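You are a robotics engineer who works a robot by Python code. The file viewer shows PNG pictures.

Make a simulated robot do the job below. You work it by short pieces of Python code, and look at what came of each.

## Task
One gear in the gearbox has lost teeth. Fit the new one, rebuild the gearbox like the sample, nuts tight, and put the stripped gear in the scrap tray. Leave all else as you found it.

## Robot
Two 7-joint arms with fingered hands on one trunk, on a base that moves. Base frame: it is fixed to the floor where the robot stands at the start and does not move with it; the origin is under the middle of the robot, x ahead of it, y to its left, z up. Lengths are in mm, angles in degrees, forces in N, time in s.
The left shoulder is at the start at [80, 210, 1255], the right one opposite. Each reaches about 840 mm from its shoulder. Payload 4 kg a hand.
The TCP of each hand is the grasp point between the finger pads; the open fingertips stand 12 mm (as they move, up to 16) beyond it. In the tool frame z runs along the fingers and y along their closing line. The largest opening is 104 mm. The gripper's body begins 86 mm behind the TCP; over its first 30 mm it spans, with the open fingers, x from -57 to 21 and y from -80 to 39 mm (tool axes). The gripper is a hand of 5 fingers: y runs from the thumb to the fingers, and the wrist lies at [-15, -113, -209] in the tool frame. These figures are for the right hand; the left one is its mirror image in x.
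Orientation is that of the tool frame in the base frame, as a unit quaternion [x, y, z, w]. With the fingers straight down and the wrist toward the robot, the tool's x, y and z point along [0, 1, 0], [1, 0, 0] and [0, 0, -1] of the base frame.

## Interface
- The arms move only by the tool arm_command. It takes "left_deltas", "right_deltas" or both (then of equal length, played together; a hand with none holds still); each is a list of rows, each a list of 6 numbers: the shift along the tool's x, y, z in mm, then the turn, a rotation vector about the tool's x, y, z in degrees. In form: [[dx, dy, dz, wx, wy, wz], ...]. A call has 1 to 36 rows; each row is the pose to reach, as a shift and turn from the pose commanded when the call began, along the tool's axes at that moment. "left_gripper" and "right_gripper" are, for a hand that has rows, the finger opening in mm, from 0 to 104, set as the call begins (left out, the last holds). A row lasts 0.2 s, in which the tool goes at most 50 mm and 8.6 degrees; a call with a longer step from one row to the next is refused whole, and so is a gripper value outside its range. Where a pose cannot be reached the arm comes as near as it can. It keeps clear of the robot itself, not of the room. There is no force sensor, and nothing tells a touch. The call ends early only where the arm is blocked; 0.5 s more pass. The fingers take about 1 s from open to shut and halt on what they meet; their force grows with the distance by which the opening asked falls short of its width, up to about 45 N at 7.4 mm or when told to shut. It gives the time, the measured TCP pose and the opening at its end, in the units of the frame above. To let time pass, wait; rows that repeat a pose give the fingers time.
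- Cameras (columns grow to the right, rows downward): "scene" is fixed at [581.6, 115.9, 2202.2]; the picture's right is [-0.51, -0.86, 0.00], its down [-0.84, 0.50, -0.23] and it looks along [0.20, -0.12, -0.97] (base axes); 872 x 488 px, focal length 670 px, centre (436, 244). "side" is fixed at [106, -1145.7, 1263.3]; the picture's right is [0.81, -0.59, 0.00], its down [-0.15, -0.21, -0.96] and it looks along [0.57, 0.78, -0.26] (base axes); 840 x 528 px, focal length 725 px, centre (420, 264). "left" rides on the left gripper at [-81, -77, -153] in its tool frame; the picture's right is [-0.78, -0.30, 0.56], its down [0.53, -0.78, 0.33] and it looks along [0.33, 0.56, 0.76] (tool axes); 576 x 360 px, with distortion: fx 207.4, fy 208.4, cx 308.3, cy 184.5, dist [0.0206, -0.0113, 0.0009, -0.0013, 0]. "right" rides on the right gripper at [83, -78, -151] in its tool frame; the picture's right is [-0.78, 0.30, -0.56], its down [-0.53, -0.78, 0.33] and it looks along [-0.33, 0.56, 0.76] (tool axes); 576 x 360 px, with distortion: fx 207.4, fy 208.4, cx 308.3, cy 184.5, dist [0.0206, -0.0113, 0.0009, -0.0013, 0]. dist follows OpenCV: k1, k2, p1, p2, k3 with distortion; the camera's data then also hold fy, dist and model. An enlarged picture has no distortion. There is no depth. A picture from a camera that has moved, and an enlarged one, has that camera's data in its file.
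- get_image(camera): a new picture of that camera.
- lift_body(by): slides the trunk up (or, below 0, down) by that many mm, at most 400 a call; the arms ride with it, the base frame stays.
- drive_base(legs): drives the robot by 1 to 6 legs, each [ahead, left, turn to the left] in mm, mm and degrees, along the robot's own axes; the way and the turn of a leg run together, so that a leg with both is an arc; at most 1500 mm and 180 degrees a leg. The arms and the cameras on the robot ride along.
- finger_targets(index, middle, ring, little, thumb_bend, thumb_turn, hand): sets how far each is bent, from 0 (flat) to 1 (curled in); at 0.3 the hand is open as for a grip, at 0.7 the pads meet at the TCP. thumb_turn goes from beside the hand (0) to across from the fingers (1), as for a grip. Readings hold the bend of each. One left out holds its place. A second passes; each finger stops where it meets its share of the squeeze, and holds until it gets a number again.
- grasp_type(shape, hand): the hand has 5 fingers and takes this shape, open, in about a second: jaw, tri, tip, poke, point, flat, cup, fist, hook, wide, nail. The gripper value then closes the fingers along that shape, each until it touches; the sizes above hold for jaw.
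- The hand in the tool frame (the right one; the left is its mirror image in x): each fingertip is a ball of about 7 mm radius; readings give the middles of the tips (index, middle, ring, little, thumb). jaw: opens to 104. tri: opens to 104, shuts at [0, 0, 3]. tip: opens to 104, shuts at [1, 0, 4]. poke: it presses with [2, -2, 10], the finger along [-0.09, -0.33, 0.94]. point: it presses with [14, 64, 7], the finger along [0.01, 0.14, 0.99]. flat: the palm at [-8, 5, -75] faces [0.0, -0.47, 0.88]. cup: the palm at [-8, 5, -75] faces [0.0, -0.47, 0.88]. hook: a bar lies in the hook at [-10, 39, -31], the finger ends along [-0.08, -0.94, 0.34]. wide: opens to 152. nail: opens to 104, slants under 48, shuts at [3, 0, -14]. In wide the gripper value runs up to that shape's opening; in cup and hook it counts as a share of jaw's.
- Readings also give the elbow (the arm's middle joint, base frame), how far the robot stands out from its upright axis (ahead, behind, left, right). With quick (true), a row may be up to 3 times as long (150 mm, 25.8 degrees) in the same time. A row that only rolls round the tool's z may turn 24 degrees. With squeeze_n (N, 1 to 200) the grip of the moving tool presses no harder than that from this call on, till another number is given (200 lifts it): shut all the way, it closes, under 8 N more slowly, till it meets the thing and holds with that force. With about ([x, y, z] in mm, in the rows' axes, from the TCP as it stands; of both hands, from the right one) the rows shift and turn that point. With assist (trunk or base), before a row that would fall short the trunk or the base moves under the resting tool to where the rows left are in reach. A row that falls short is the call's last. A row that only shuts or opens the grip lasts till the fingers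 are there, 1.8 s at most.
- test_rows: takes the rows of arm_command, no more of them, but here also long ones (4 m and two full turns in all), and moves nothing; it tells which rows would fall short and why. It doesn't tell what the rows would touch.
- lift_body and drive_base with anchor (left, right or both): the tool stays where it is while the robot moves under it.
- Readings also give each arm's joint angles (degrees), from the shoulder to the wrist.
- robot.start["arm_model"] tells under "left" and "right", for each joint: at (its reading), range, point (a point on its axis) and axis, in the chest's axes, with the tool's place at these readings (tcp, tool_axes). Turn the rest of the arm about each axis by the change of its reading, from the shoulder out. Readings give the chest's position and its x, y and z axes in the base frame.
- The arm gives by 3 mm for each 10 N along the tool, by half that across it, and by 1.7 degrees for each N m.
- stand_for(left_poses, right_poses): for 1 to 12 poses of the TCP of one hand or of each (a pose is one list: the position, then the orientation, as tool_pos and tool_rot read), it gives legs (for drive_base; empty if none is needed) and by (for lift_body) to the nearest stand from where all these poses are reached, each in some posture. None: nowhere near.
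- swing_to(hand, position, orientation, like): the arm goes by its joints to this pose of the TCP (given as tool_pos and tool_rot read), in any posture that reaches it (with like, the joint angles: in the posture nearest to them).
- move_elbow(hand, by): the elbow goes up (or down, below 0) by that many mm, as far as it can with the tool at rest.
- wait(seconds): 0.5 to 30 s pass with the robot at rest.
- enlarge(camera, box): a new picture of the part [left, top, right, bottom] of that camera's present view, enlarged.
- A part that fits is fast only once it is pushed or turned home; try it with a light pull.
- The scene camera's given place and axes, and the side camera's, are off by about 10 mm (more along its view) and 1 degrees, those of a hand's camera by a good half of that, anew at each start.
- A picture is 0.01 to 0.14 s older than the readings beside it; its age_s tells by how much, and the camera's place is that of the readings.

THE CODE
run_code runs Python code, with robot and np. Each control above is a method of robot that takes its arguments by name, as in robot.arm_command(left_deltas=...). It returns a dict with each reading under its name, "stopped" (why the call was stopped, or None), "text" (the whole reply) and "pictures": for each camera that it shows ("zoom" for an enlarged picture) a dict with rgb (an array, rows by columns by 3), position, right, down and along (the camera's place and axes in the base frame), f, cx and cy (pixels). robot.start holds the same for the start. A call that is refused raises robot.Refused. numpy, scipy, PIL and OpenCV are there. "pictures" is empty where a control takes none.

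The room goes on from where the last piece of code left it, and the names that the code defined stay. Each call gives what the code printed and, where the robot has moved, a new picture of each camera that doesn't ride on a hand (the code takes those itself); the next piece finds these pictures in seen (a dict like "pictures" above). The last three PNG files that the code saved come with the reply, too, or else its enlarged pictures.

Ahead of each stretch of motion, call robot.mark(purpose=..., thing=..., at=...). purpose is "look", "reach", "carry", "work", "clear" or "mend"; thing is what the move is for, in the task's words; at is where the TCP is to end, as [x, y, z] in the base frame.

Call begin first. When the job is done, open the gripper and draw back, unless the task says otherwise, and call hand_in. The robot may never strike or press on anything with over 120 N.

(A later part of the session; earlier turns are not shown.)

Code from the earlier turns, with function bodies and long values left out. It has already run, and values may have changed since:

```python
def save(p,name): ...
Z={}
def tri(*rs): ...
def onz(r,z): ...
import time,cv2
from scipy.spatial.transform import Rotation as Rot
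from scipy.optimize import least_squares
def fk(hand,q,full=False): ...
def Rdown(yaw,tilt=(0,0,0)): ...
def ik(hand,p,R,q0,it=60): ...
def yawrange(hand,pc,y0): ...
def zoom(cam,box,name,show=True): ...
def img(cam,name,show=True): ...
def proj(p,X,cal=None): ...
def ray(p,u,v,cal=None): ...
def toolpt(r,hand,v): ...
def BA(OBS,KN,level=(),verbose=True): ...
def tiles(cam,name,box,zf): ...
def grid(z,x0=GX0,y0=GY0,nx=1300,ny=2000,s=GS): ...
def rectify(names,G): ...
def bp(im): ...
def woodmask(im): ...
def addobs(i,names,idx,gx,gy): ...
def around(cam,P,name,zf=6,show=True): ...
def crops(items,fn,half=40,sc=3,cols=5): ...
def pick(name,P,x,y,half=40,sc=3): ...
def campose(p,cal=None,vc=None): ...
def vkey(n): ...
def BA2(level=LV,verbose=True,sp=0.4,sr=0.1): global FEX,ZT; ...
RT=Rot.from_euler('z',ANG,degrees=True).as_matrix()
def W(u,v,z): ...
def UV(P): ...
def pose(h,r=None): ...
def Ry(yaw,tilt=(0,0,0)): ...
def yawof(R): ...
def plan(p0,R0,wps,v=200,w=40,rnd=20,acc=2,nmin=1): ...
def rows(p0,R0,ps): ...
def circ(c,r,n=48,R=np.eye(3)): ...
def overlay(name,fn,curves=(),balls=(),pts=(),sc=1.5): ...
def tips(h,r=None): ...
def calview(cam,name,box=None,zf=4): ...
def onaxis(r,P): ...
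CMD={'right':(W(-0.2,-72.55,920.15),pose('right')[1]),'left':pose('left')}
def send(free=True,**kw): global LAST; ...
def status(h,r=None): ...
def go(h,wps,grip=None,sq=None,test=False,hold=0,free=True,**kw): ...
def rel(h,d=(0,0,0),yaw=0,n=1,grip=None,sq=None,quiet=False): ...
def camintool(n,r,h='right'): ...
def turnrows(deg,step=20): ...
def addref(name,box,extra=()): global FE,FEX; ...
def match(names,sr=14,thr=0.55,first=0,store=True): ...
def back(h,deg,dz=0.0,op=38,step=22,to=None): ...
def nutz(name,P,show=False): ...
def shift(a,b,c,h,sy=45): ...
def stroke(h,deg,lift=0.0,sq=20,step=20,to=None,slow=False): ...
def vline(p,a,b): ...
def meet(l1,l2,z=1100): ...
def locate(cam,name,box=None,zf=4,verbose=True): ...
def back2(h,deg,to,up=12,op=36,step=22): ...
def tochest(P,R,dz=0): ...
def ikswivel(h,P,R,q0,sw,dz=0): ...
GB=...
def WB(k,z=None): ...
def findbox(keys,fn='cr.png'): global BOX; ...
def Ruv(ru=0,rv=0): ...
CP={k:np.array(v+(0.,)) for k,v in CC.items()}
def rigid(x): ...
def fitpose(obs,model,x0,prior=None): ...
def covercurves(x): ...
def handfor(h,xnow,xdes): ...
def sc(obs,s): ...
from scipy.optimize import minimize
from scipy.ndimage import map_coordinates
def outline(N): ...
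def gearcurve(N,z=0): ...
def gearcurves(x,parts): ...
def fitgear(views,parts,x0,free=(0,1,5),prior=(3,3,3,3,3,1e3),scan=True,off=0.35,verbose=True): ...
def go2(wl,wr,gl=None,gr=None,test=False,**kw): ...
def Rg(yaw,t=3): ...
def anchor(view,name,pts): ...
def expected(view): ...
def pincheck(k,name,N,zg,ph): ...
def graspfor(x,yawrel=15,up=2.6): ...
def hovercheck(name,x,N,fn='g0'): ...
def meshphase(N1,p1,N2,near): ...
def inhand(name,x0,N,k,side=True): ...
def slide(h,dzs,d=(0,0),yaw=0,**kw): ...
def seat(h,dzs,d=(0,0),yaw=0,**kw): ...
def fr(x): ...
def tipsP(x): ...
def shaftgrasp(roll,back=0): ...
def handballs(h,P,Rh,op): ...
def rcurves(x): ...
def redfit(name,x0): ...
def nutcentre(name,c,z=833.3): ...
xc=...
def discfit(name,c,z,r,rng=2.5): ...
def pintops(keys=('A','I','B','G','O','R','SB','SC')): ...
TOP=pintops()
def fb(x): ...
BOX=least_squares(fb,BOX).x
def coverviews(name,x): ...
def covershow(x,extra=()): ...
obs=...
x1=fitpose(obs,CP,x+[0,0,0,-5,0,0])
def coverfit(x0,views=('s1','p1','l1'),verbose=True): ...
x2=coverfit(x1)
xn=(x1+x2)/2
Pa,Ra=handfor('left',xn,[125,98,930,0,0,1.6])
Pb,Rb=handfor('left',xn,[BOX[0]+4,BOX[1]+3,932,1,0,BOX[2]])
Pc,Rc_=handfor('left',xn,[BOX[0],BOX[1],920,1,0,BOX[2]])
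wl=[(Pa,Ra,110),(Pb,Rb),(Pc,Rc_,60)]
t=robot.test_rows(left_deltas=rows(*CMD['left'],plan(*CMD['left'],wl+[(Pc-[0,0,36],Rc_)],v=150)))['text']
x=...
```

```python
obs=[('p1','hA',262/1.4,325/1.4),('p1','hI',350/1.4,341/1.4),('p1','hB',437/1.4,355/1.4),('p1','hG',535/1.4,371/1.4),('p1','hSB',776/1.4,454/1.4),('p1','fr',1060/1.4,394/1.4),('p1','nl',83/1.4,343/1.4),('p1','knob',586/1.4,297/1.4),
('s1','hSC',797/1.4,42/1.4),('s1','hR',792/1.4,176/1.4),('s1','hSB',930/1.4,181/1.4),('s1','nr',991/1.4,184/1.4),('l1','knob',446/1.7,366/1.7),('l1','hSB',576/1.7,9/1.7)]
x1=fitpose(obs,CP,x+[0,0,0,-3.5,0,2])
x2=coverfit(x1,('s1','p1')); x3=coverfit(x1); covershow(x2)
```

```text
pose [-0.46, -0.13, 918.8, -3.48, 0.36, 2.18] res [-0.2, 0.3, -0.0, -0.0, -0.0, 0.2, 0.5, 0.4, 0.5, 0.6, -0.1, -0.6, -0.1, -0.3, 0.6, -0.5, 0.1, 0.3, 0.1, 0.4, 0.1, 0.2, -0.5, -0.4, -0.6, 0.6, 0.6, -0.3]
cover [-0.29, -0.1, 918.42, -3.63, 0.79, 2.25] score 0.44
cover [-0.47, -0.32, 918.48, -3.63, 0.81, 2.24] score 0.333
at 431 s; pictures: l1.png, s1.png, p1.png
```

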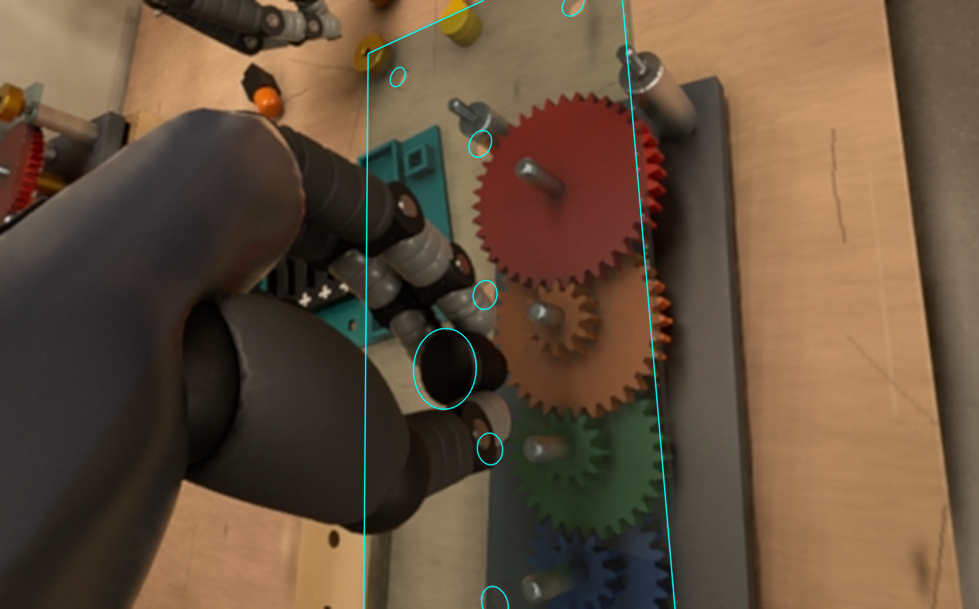

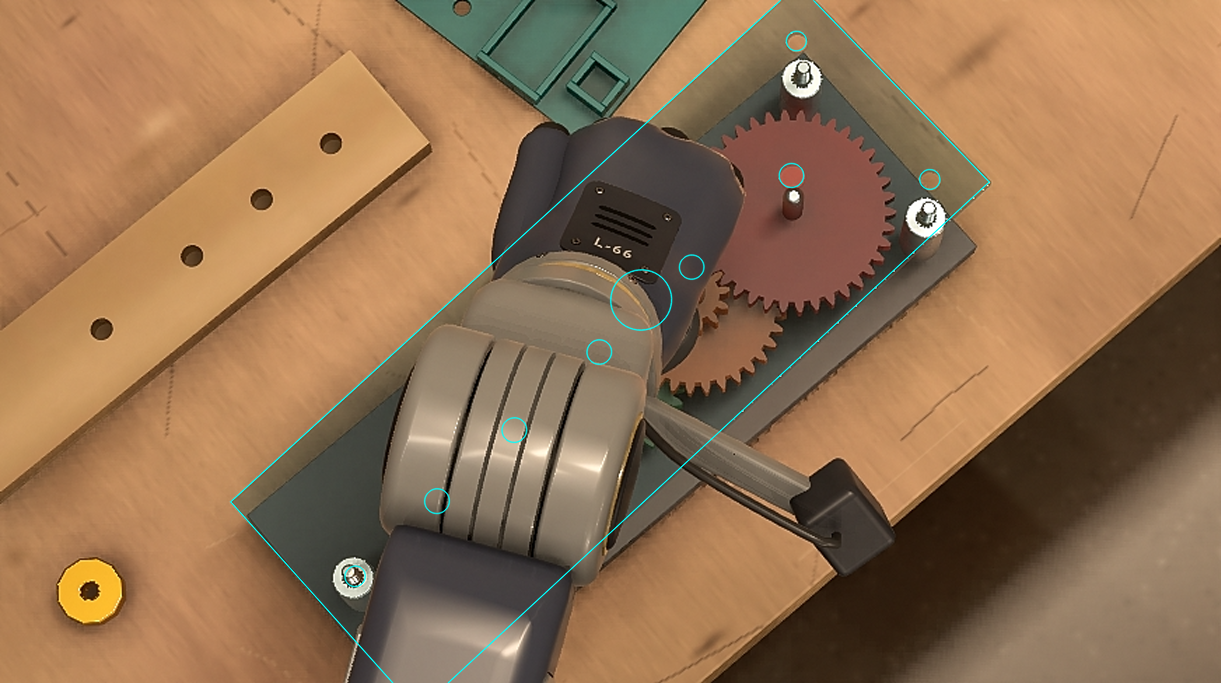

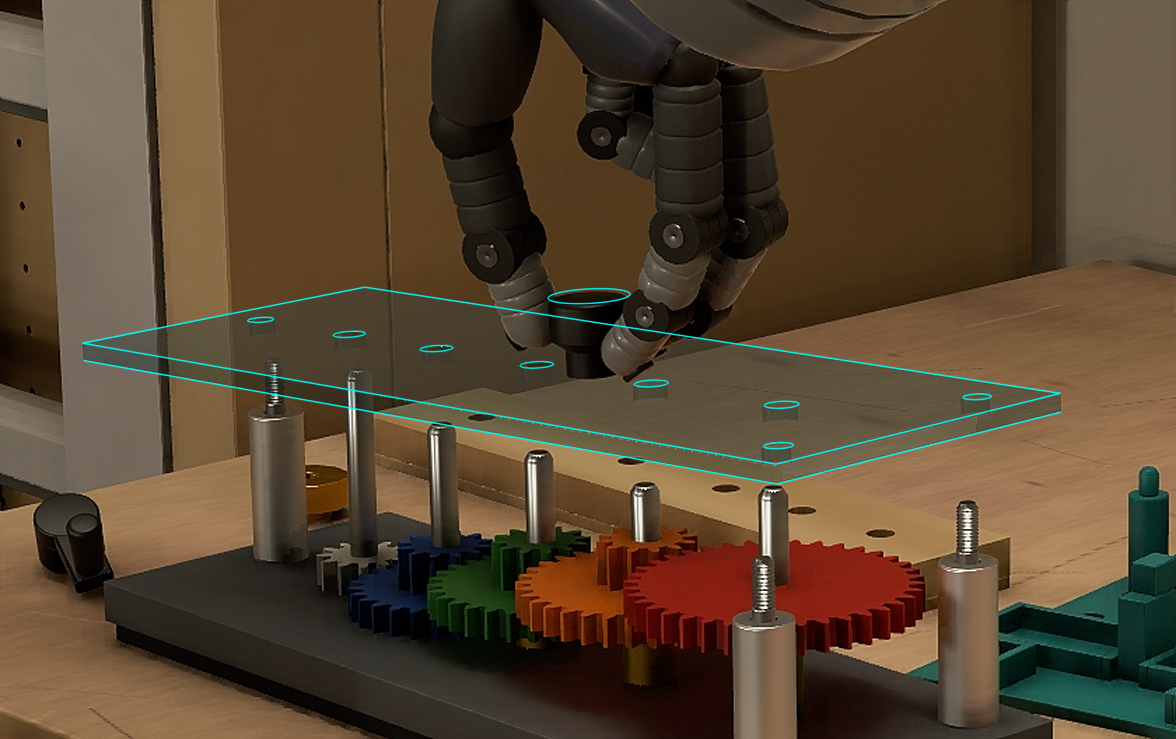

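```python
def holeerr(x):
    o,R=rigid(x)
    for k in ('A','I','B','G','O','R','SB','SC'):
        P=UV(o+R@(CP['h'+k]-[0,0,2.5])); print(' ',k,np.round(P[:2]-TOP[k],1).tolist(),'above top',round(P[2]-GB[k][2],1),end=';')
    print()
P,R=handfor('left',x2,[BOX[0],BOX[1],912.5,0.6,0,BOX[2]])
go('left',[(P,R)],w=12,free=False)
x=np.array([BOX[0],BOX[1],912.5,-0.6,0,BOX[2]+0.3]); coverviews('L61',x)
c=[coverfit(x+[0,0,0,a,0,b],('s1','p1')) for a,b in ((0,0),(-0.8,0.4),(0.6,-0.2))]
x2=np.median(c,0); holeerr(x2); covershow(x2)
```

```text
left t 432.2 cmd [ -1.4   0.1 928. ] -63.0 err [0.6 0.3 1.4] [ 0.4  0.1 -0. ] w 15.0 stopped None
   tips [-9.0, 14.2, 4.4] [7.5, 14.3, 4.2] [0.0, -16.4, 2.8] q [28.0, 48.3, -86.4, 87.9, 44.2, -62.4, -6.7] elbow [-194.6  328.1 1134.6] chestz 1334.7
L61_0 116 [0.9 0.4] [0.6 0.7]
L61 n 116 corr [1.01, 0.24, -0.61, -0.0, 0.02, 0.08] med 0.062
cover [-3.6, 0.88, 912.81, -1.23, 1.53, 0.71] score 0.357
cover [-0.89, 1.6, 911.61, -1.7, 1.33, -0.83] score 0.428
cover [-3.6, 0.88, 912.81, -1.23, 1.52, 0.71] score 0.357
  A [-4.3, 0.6] above top 7.5;  I [-3.7, 0.2] above top 4.6;  B [-3.0, 0.3] above top 14.4;  G [-2.9, 0.5] above top 15.3;  O [-1.6, 0.0] above top 16.3;  R [-2.3, -0.1] above top 8.4;  SB [-2.2, -0.3] above top 13.8;  SC [-2.0, 0.3] above top 11.8;
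at 432 s; pictures: scene, side, l1.png, s1.png, p1.png
```

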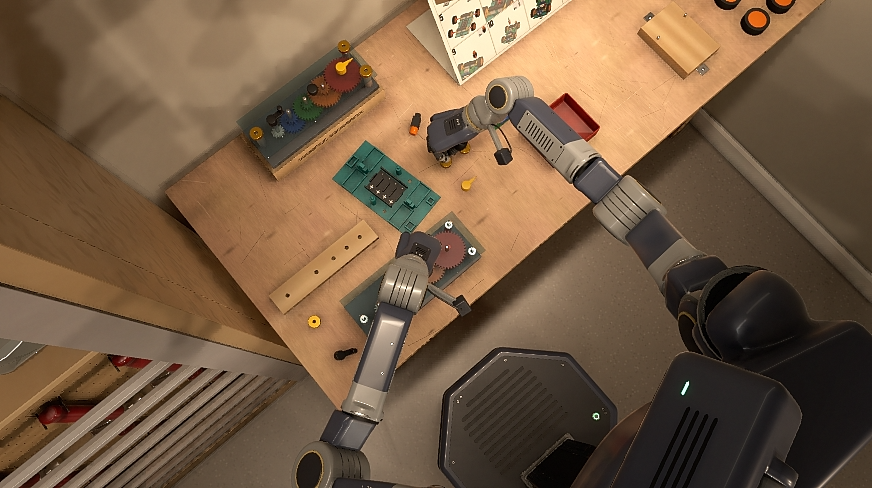

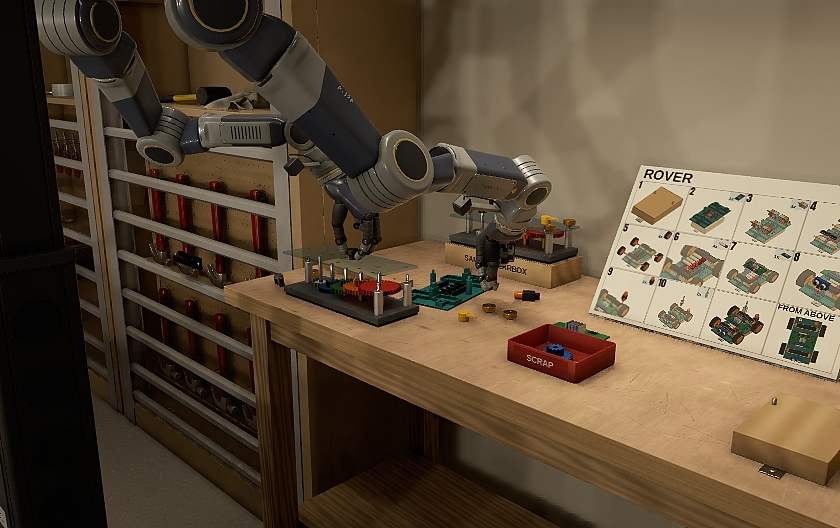

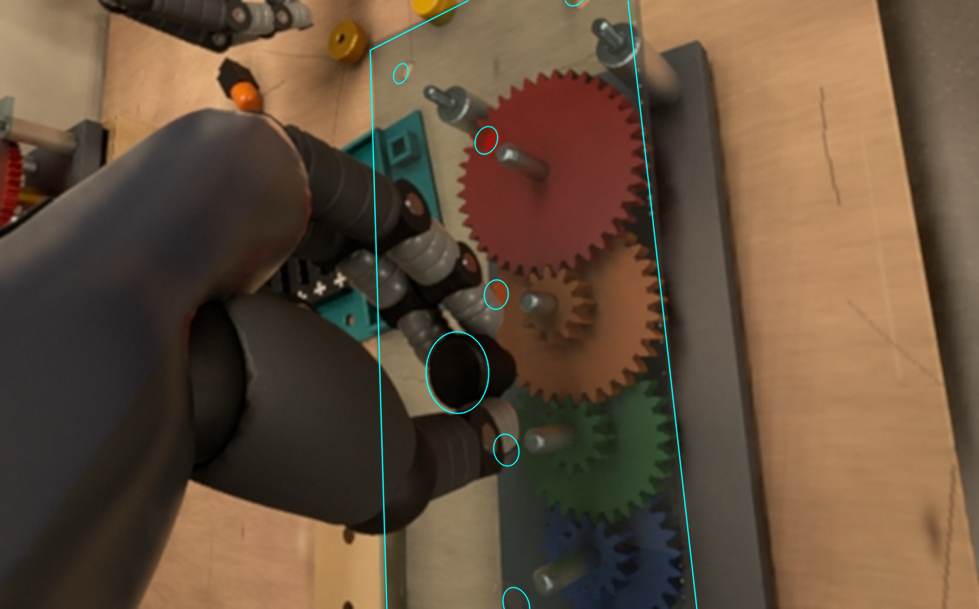

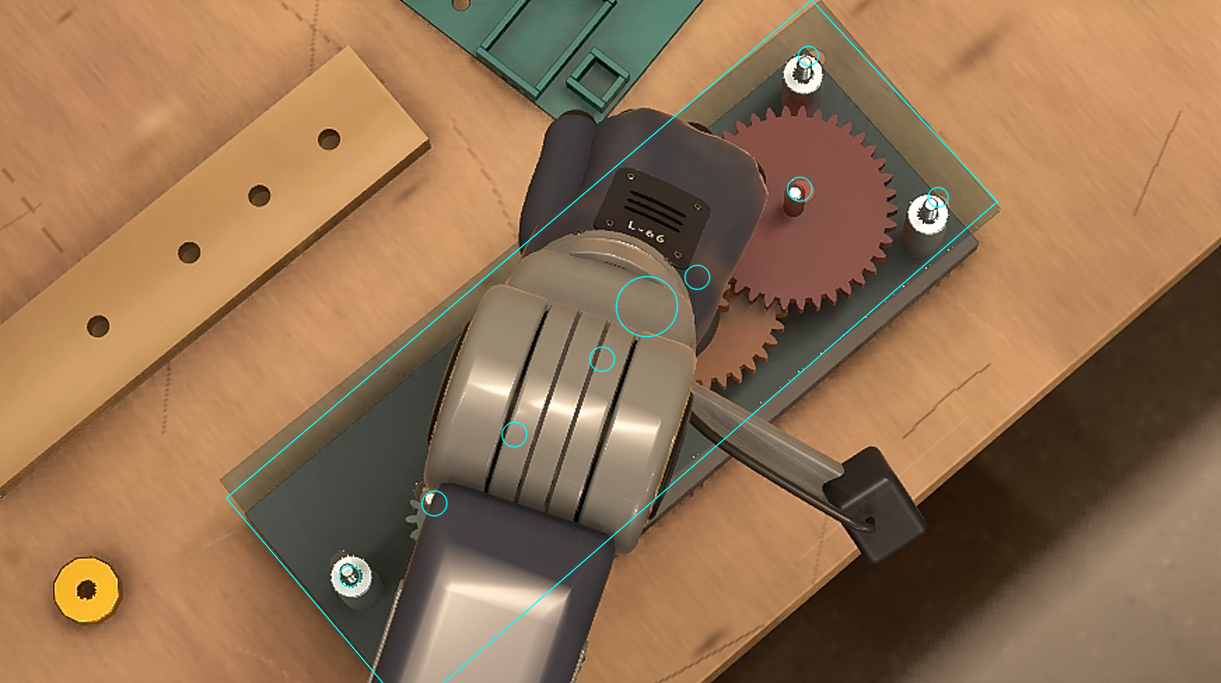

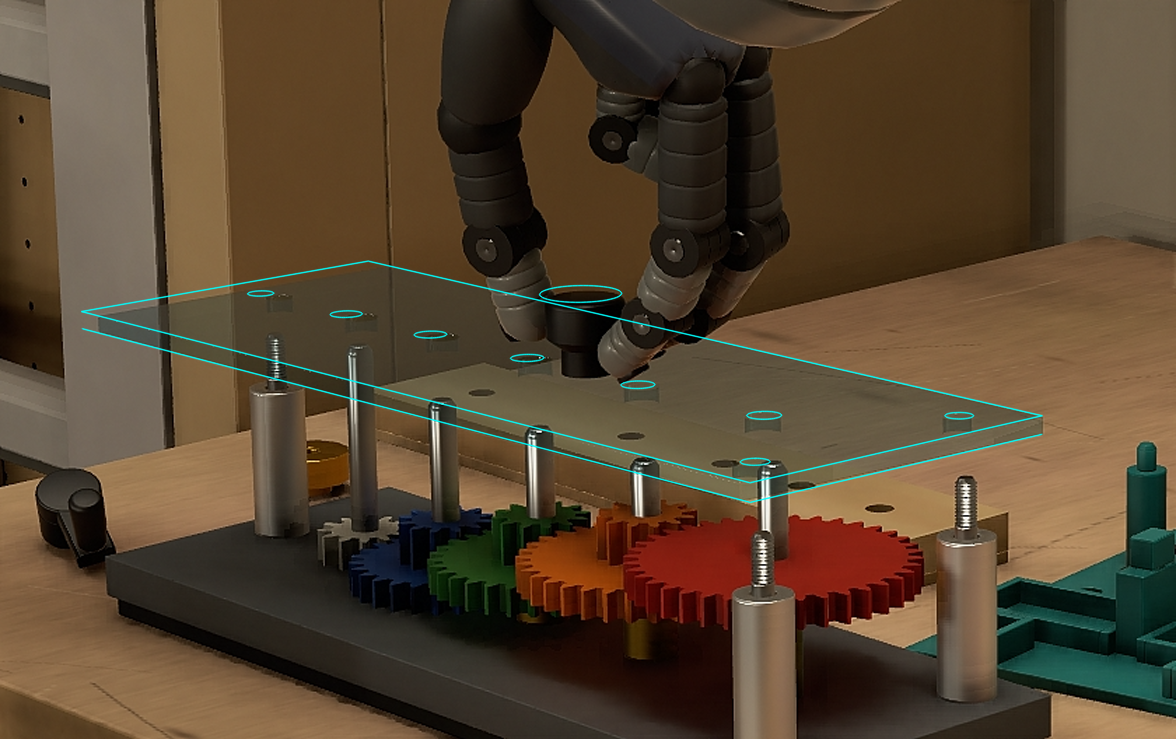

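```python
import io,contextlib
def coverbest(x,views=('s1','p1'),starts=((0,0,0),(-1,0,0.8),(-1,0,-0.8),(1,0,0),(-2,0,0),(0,1,1.6),(0,1,-1.6))):
    res=[]
    for a,b,c in starts:
        s=io.StringIO()
        with contextlib.redirect_stdout(s): y=coverfit(np.array(x)+[0,0,0,a,b,c],views)
        res.append((float(s.getvalue().split()[-1]),y))
    res.sort(key=lambda r:-r[0])
    for r in res[:3]: print(r[0],r[1].round(2).tolist())
    return res[0][1]
x2=coverbest([-0.89,1.6,911.6,-1.7,1.33,-0.83],starts=((0,0,0),(0.3,-0.5,0.2),(-0.3,0.3,-0.2))); holeerr(x2)
tg=lambda dz:handfor('left',x2,[BOX[0]-0.1,BOX[1]+0.3,x2[2]+dz,x2[3]+0.6,x2[4]-0.5,BOX[2]])
send(free=False,left_deltas=rows(*CMD['left'],[tg(0.3),tg(-1.5),tg(-4.5)])); status('left')
x=np.array([BOX[0],BOX[1],x2[2]-5,-2.5,1,BOX[2]]); coverviews('L62',x)
x3=coverbest(x); holeerr(x3); covershow(x3)
```

```text
0.444 [-1.84, 0.41, 912.04, -1.72, 1.33, -0.95]
0.443 [-1.63, 0.69, 911.94, -1.72, 1.33, -0.95]
0.428 [-0.87, 1.61, 911.61, -1.7, 1.31, -0.84]
  A [1.7, 0.0] above top 5.4;  I [1.1, -0.3] above top 2.9;  B [0.7, -0.3] above top 13.1;  G [-0.5, -0.1] above top 14.3;  O [-0.5, -0.5] above top 15.7;  R [-2.7, -0.6] above top 8.3;  SB [-3.6, 0.3] above top 13.9;  SC [-3.4, -1.3] above top 12.2;
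left t 433.3 cmd [ -0.7   0.4 923.5] -61.7 err [ 0.8  0.3 -1.2] [0.4 0.  0.1] w 15.0 stopped None
   tips [-8.0, 15.1, 3.4] [8.1, 13.8, 4.2] [-1.0, -17.1, 3.1] q [27.6, 47.6, -86.8, 87.6, 41.9, -62.3, -4.9] elbow [-198.   327.  1131.9] chestz 1334.7
L62_0 112 [-0.9  1.1] [0.9 0.8]
L62 n 112 corr [-0.12, 0.07, 0.37, -0.08, -0.07, -0.04] med 0.062
0.515 [-0.38, 0.76, 906.42, -0.2, -0.56, 2.1]
0.515 [-0.41, 0.75, 906.43, -0.2, -0.56, 2.09]
0.515 [-0.36, 0.72, 906.41, -0.2, -0.56, 2.08]
  A [-4.3, 0.5] above top 3.6;  I [-2.7, 0.1] above top 0.0;  B [-1.1, 0.2] above top 9.2;  G [-0.1, 0.4] above top 9.3;  O [2.3, -0.0] above top 9.5;  R [2.8, -0.1] above top 0.7;  SB [3.8, -1.1] above top 4.2;  SC [4.0, 1.2] above top 4.9;
at 433 s; pictures: scene, side, l1.png, s1.png, p1.png
```

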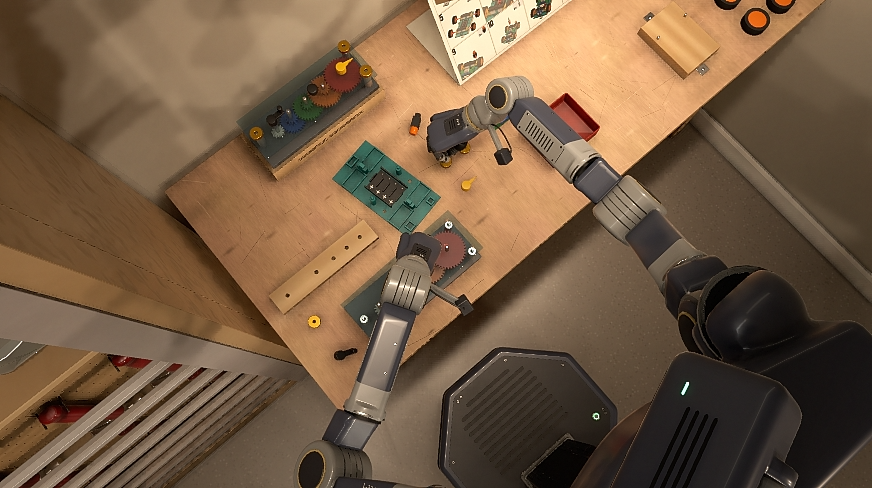

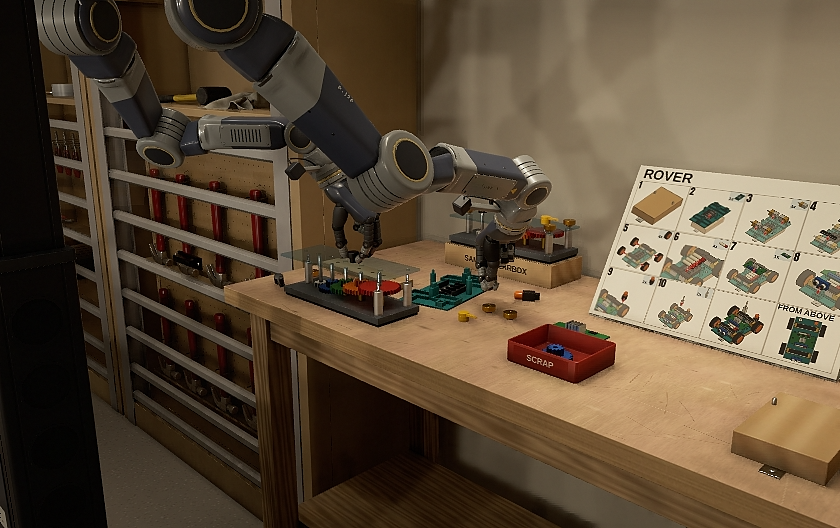

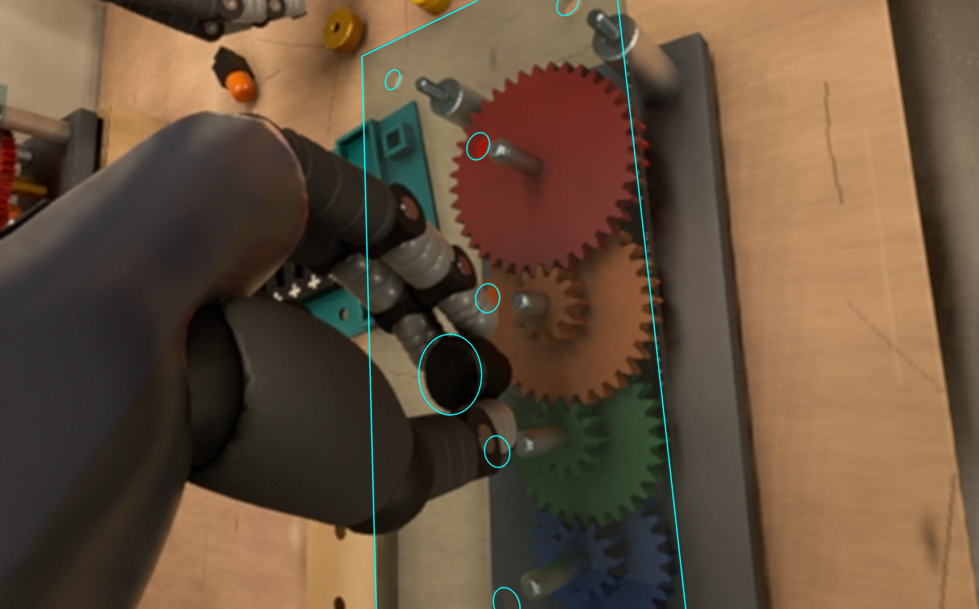

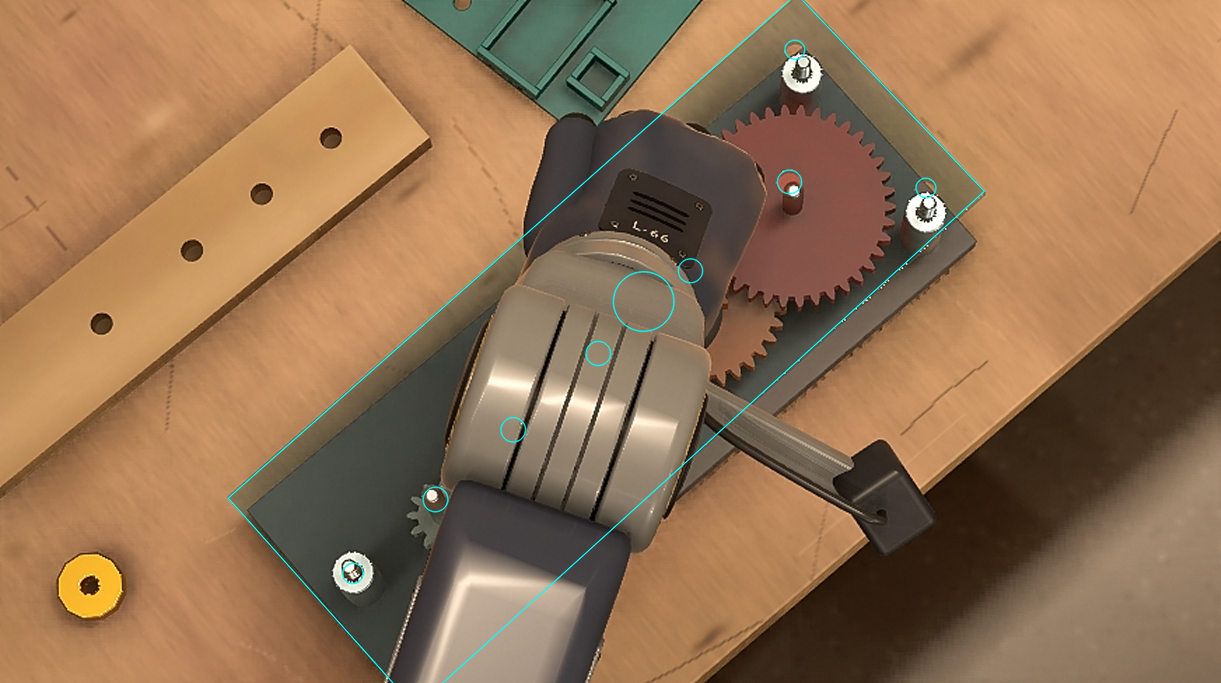

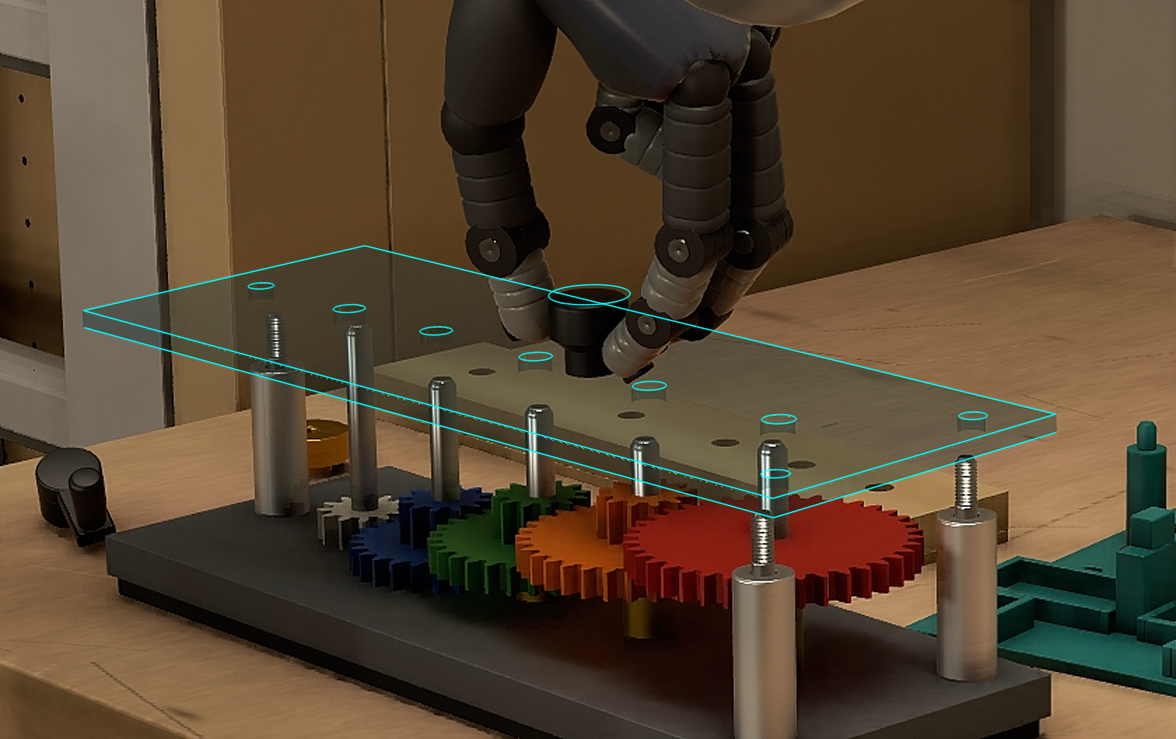

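```python
rel('left',(-0.5,-0.1,0),yaw=-1.4,n=2)
x=np.array([BOX[0],BOX[1],906.4,-0.7,0,BOX[2]+0.3]); coverviews('L63',x)
x3=coverbest(x); holeerr(x3); covershow(x3)
```

```text
left t 434.2 cmd [ -1.2   0.3 923.5] -63.1 err [-0.4  1.  -0.8] [ 0.4  0.3 -0.2] w 14.4 stopped None
   tips [-8.9, 14.7, 3.8] [8.1, 13.8, 4.2] [0.0, -17.2, 2.7] q [27.8, 47.9, -86.9, 87.5, 43.1, -62.0, -6.7] elbow [-195.5  329.  1130.4] chestz 1334.7
L63_0 107 [-0.2  1.7] [1. 1.]
L63 n 107 corr [0.32, -0.02, 0.72, 0.06, -0.05, 0.01] med 0.054
0.541 [-1.56, 0.81, 905.93, 0.08, 0.44, 0.47]
0.541 [-1.58, 0.82, 905.93, 0.08, 0.43, 0.45]
0.541 [-1.58, 0.81, 905.93, 0.08, 0.44, 0.45]
  A [-1.5, 0.6] above top 3.8;  I [-1.1, 0.3] above top 0.1;  B [-0.5, 0.3] above top 9.0;  G [-0.7, 0.5] above top 9.0;  O [0.4, 0.0] above top 8.9;  R [-0.5, -0.1] above top -0.2;  SB [-0.6, -0.1] above top 3.7;  SC [-0.4, 0.1] above top 3.2;
at 434 s; pictures: scene, side, l1.png, s1.png, p1.png
```

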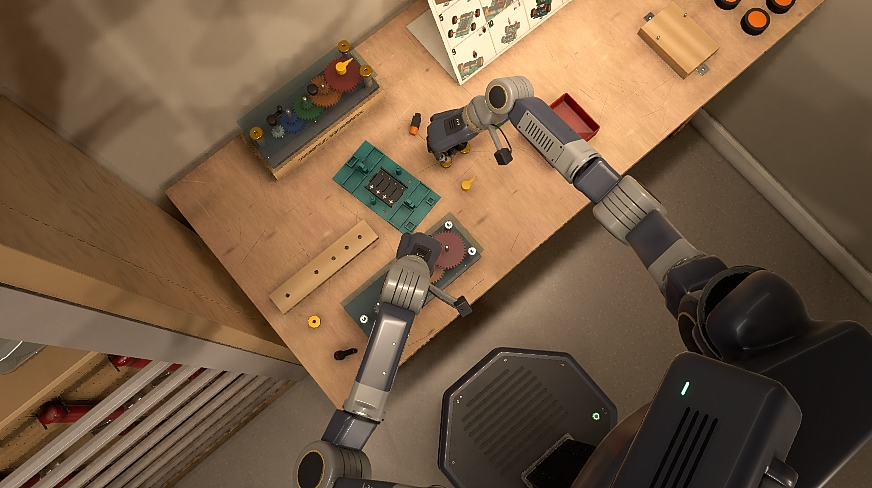

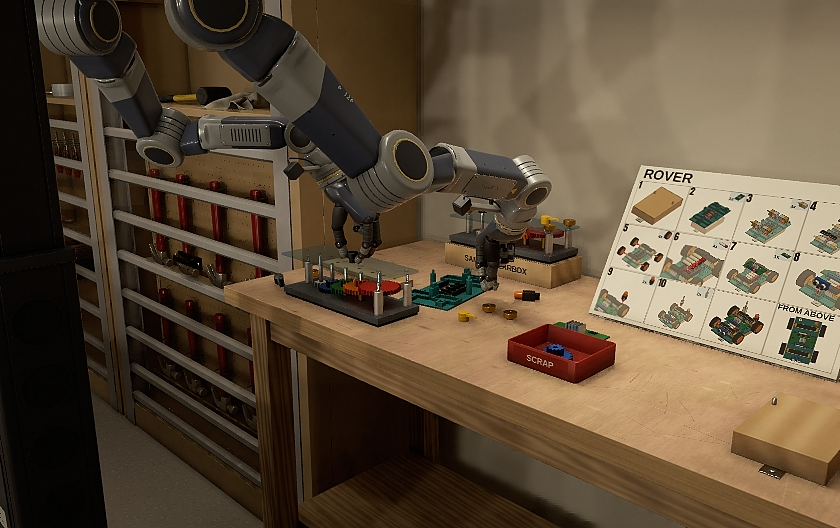

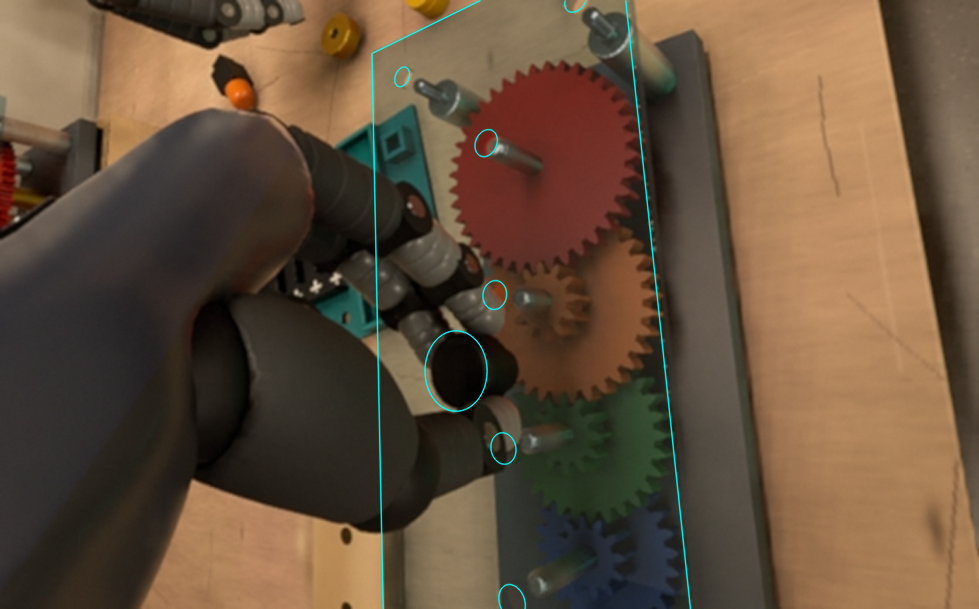

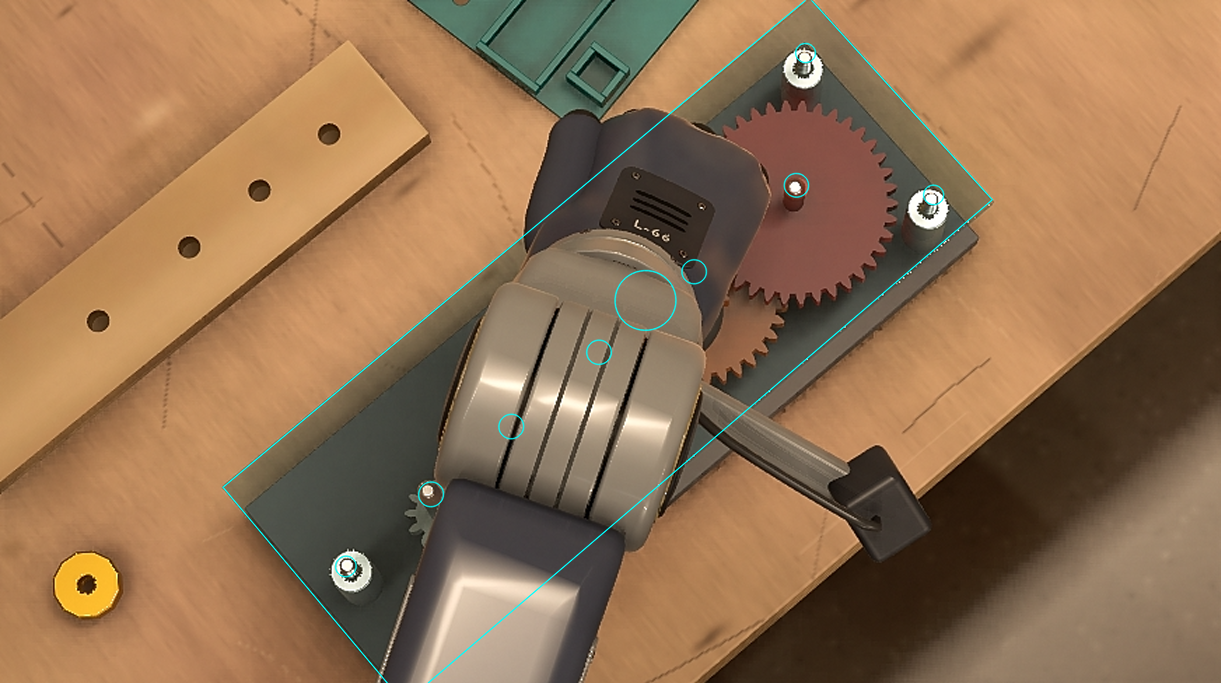

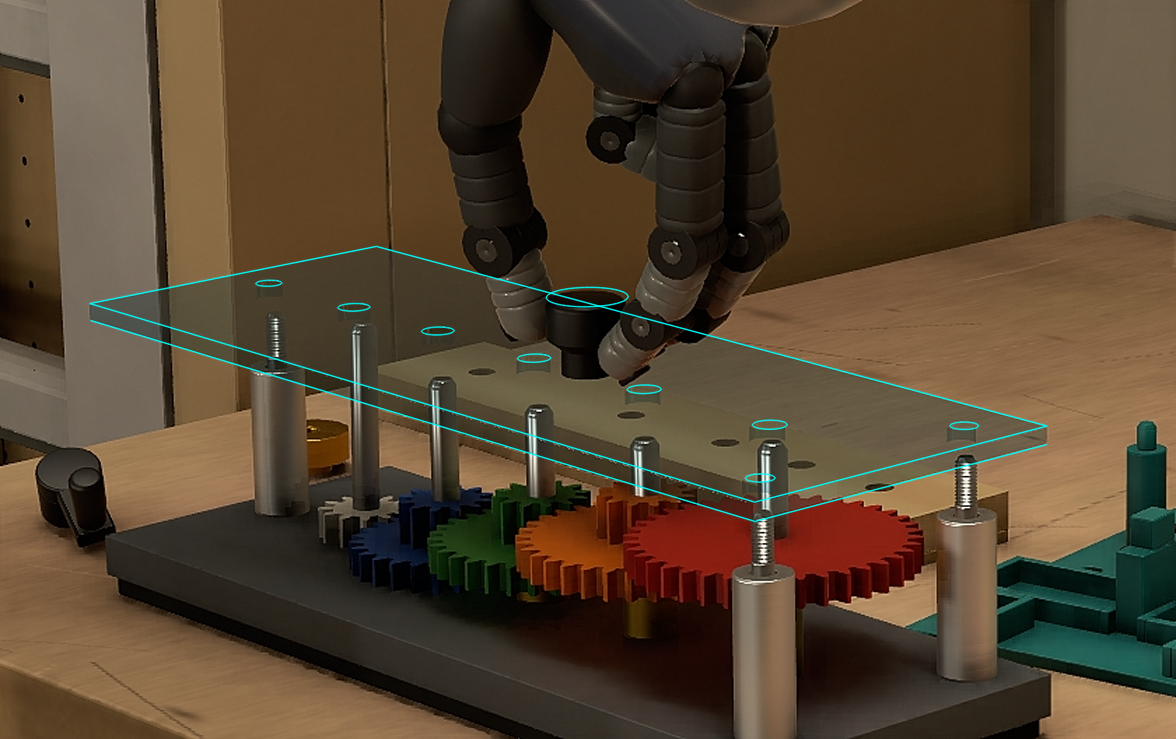

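```python
p0,R0=CMD['left']; Rz=lambda a:Rot.from_euler('z',a,degrees=True).as_matrix()
poses=[(p0+RT@[0.6,-0.2,0.1],Rz(-0.55)@R0),(p0+RT@[0.6,-0.2,-0.6],Rz(-0.55)@R0),(p0+RT@[0.6,-0.2,-2],Rz(-0.55)@R0)]
send(free=False,left_deltas=rows(p0,R0,poses)); status('left')
x=np.array([BOX[0],BOX[1],904,-0.5,0,BOX[2]]); coverviews('L64',x)
x3=coverbest(x); holeerr(x3); covershow(x3)
```

```text
left t 435.3 cmd [ -0.6   0.1 921.5] -63.6 err [-0.6  0.8  0.2] [ 0.1 -0.1  0.1] w 15.2 stopped None
   tips [-8.9, 14.7, 3.8] [9.0, 12.5, 4.0] [0.2, -15.7, 2.9] q [28.1, 47.6, -87.1, 87.3, 43.2, -61.2, -7.6] elbow [-197.8  329.6 1131.8] chestz 1334.7
L64_0 111 [-0.7  1.8] [1.1 1.3]
L64 n 111 corr [0.28, -0.52, 0.54, 0.07, -0.12, -0.02] med 0.051
0.483 [-0.36, 0.84, 904.19, -2.21, 0.99, 0.04]
0.483 [-0.36, 0.8, 904.19, -2.21, 0.99, 0.04]
0.483 [-0.36, 0.84, 904.18, -2.21, 0.99, 0.04]
  A [0.7, 0.4] above top -3.6;  I [0.8, 0.0] above top -5.8;  B [1.1, 0.1] above top 4.7;  G [0.6, 0.3] above top 6.3;  O [1.4, -0.1] above top 8.1;  R [0.1, -0.2] above top 1.0;  SB [-0.2, 0.1] above top 6.7;  SC [-0.0, -0.2] above top 5.5;
at 435 s; pictures: scene, side, l1.png, s1.png, p1.png
```

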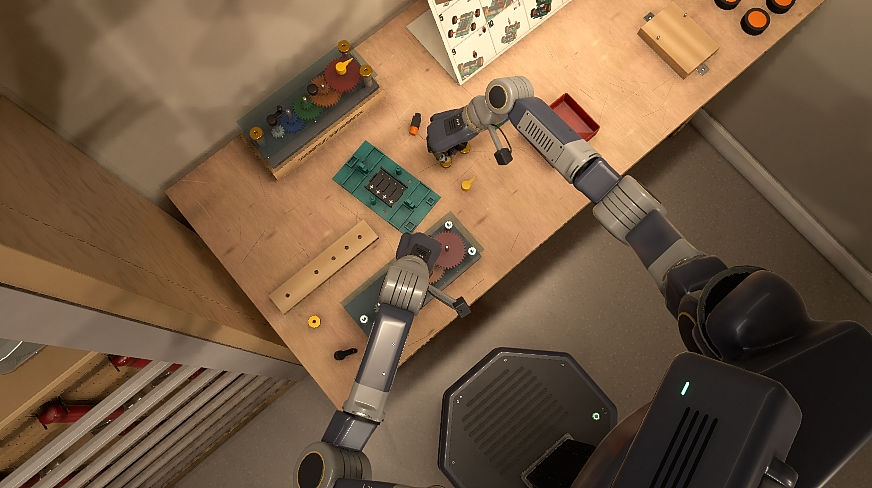

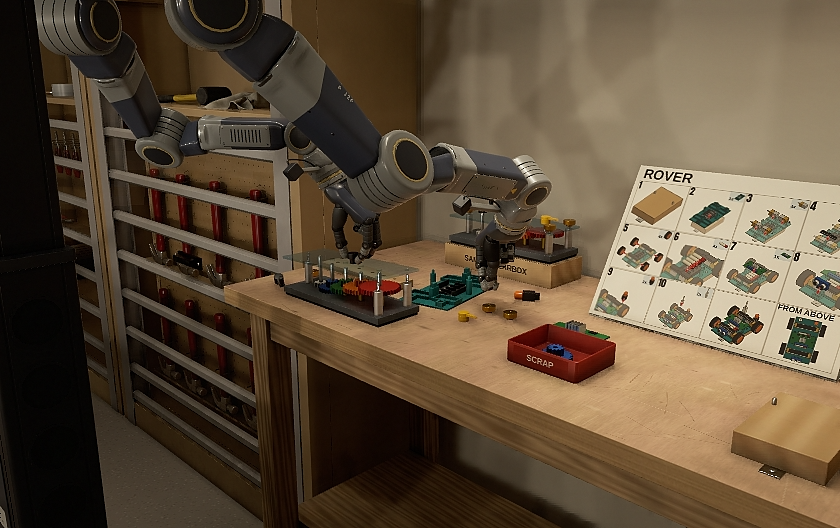

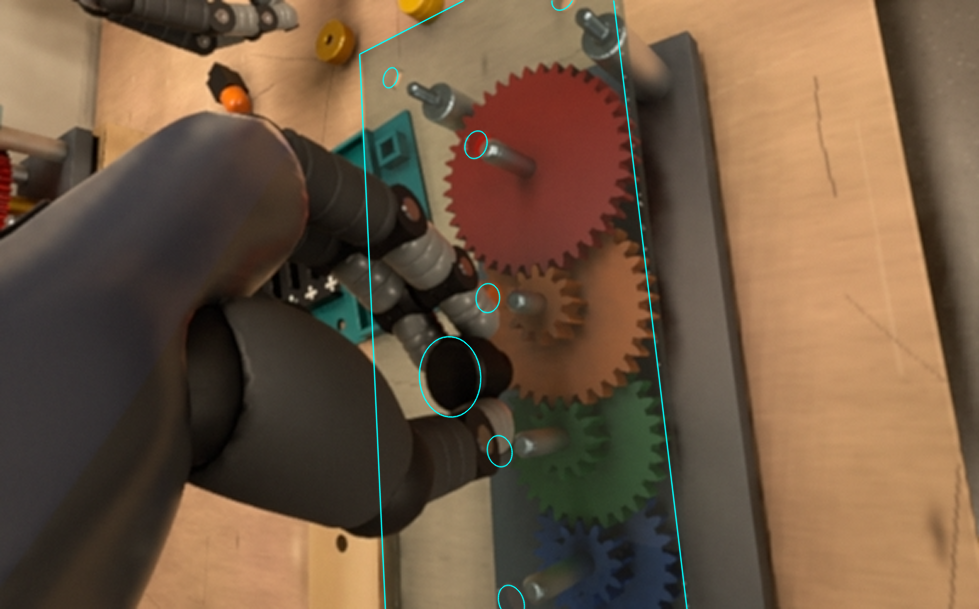

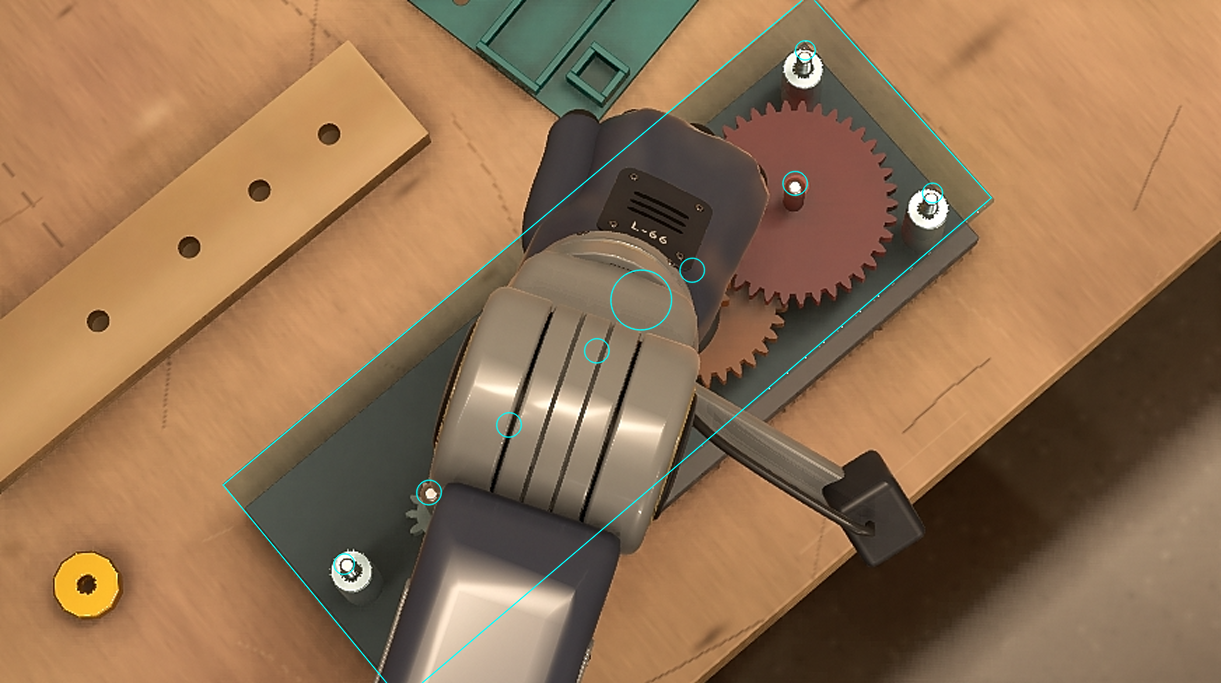

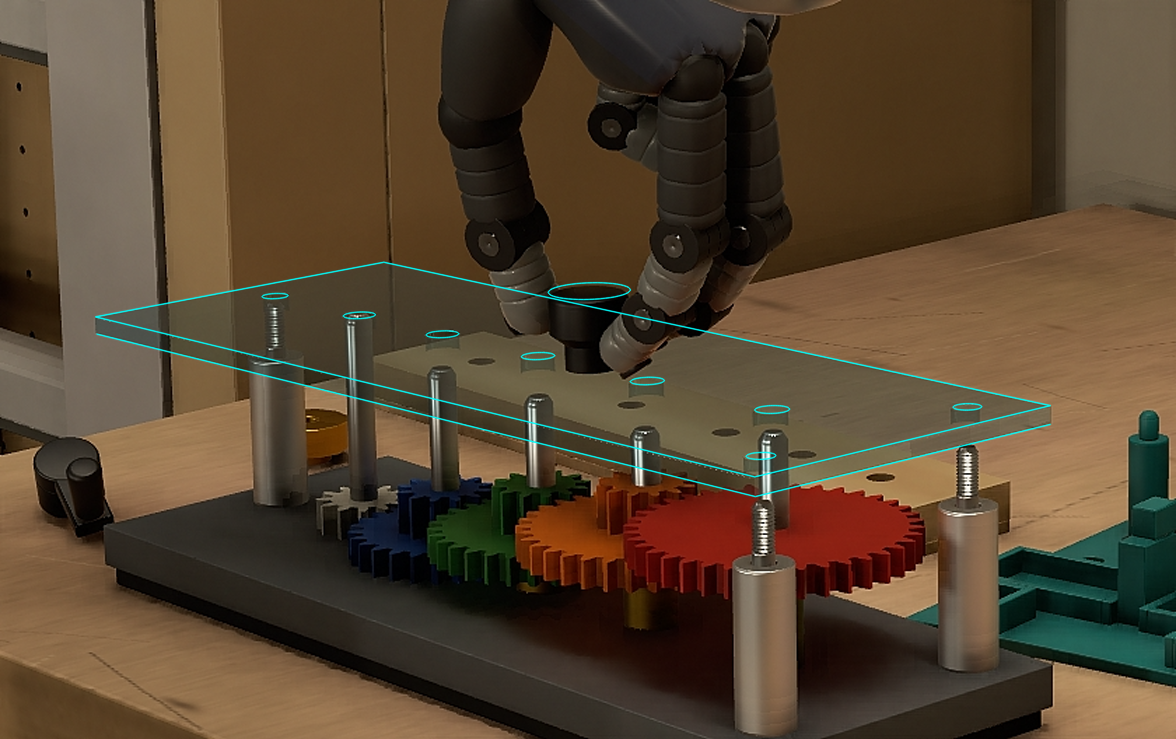

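```python
seat('left',[-1.5,-3.5,-6,-8.5,-11,-12.5],d=(-0.4,0))
x=np.array([BOX[0],BOX[1],891.7,-1.5,0,BOX[2]]); coverviews('L65',x)
x3=coverbest(x); holeerr(x3); covershow(x3)
if abs(x3[2]-891.7)<1.5 and x3[3]>-3.5:
    D=885.0-x3[2]; slide('left',[D*0.3,D*0.6,D*0.85,D])
    x=np.array([BOX[0],BOX[1],885.2,0,0,BOX[2]]); coverviews('L66',x)
    x3=coverbest(x); holeerr(x3); covershow(x3)
```

```text
left t 437.0 cmd [ -1.    0.1 909. ] -63.6 err [ 1.3  0.3 -0.5] [ 0.1 -0.1  0.1] w 13.8 stopped None
   tips [-8.9, 14.7, 3.8] [9.0, 13.4, 3.9] [0.2, -15.7, 2.9] q [28.2, 47.3, -88.7, 85.6, 42.9, -59.0, -7.6] elbow [-197.7  330.1 1130.3] chestz 1334.6
L65_0 96 [-0.1  2.9] [1.2 1. ]
L65 n 96 corr [1.02, 0.59, 0.96, 0.02, -0.08, 0.03] med 0.057
0.514 [-0.55, 0.65, 890.15, -1.58, 1.77, 0.34]
0.514 [-0.53, 0.66, 890.14, -1.58, 1.78, 0.35]
0.514 [-0.54, 0.65, 890.14, -1.58, 1.77, 0.35]
  A [-0.3, 0.3] above top -16.1;  I [0.0, -0.1] above top -18.7;  B [0.5, -0.0] above top -8.6;  G [0.3, 0.2] above top -7.5;  O [1.3, -0.2] above top -6.2;  R [0.3, -0.3] above top -13.8;  SB [0.2, -0.3] above top -8.0;  SC [0.3, -0.2] above top -10.3;
at 437 s; pictures: scene, side, l1.png, s1.png, p1.png
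```

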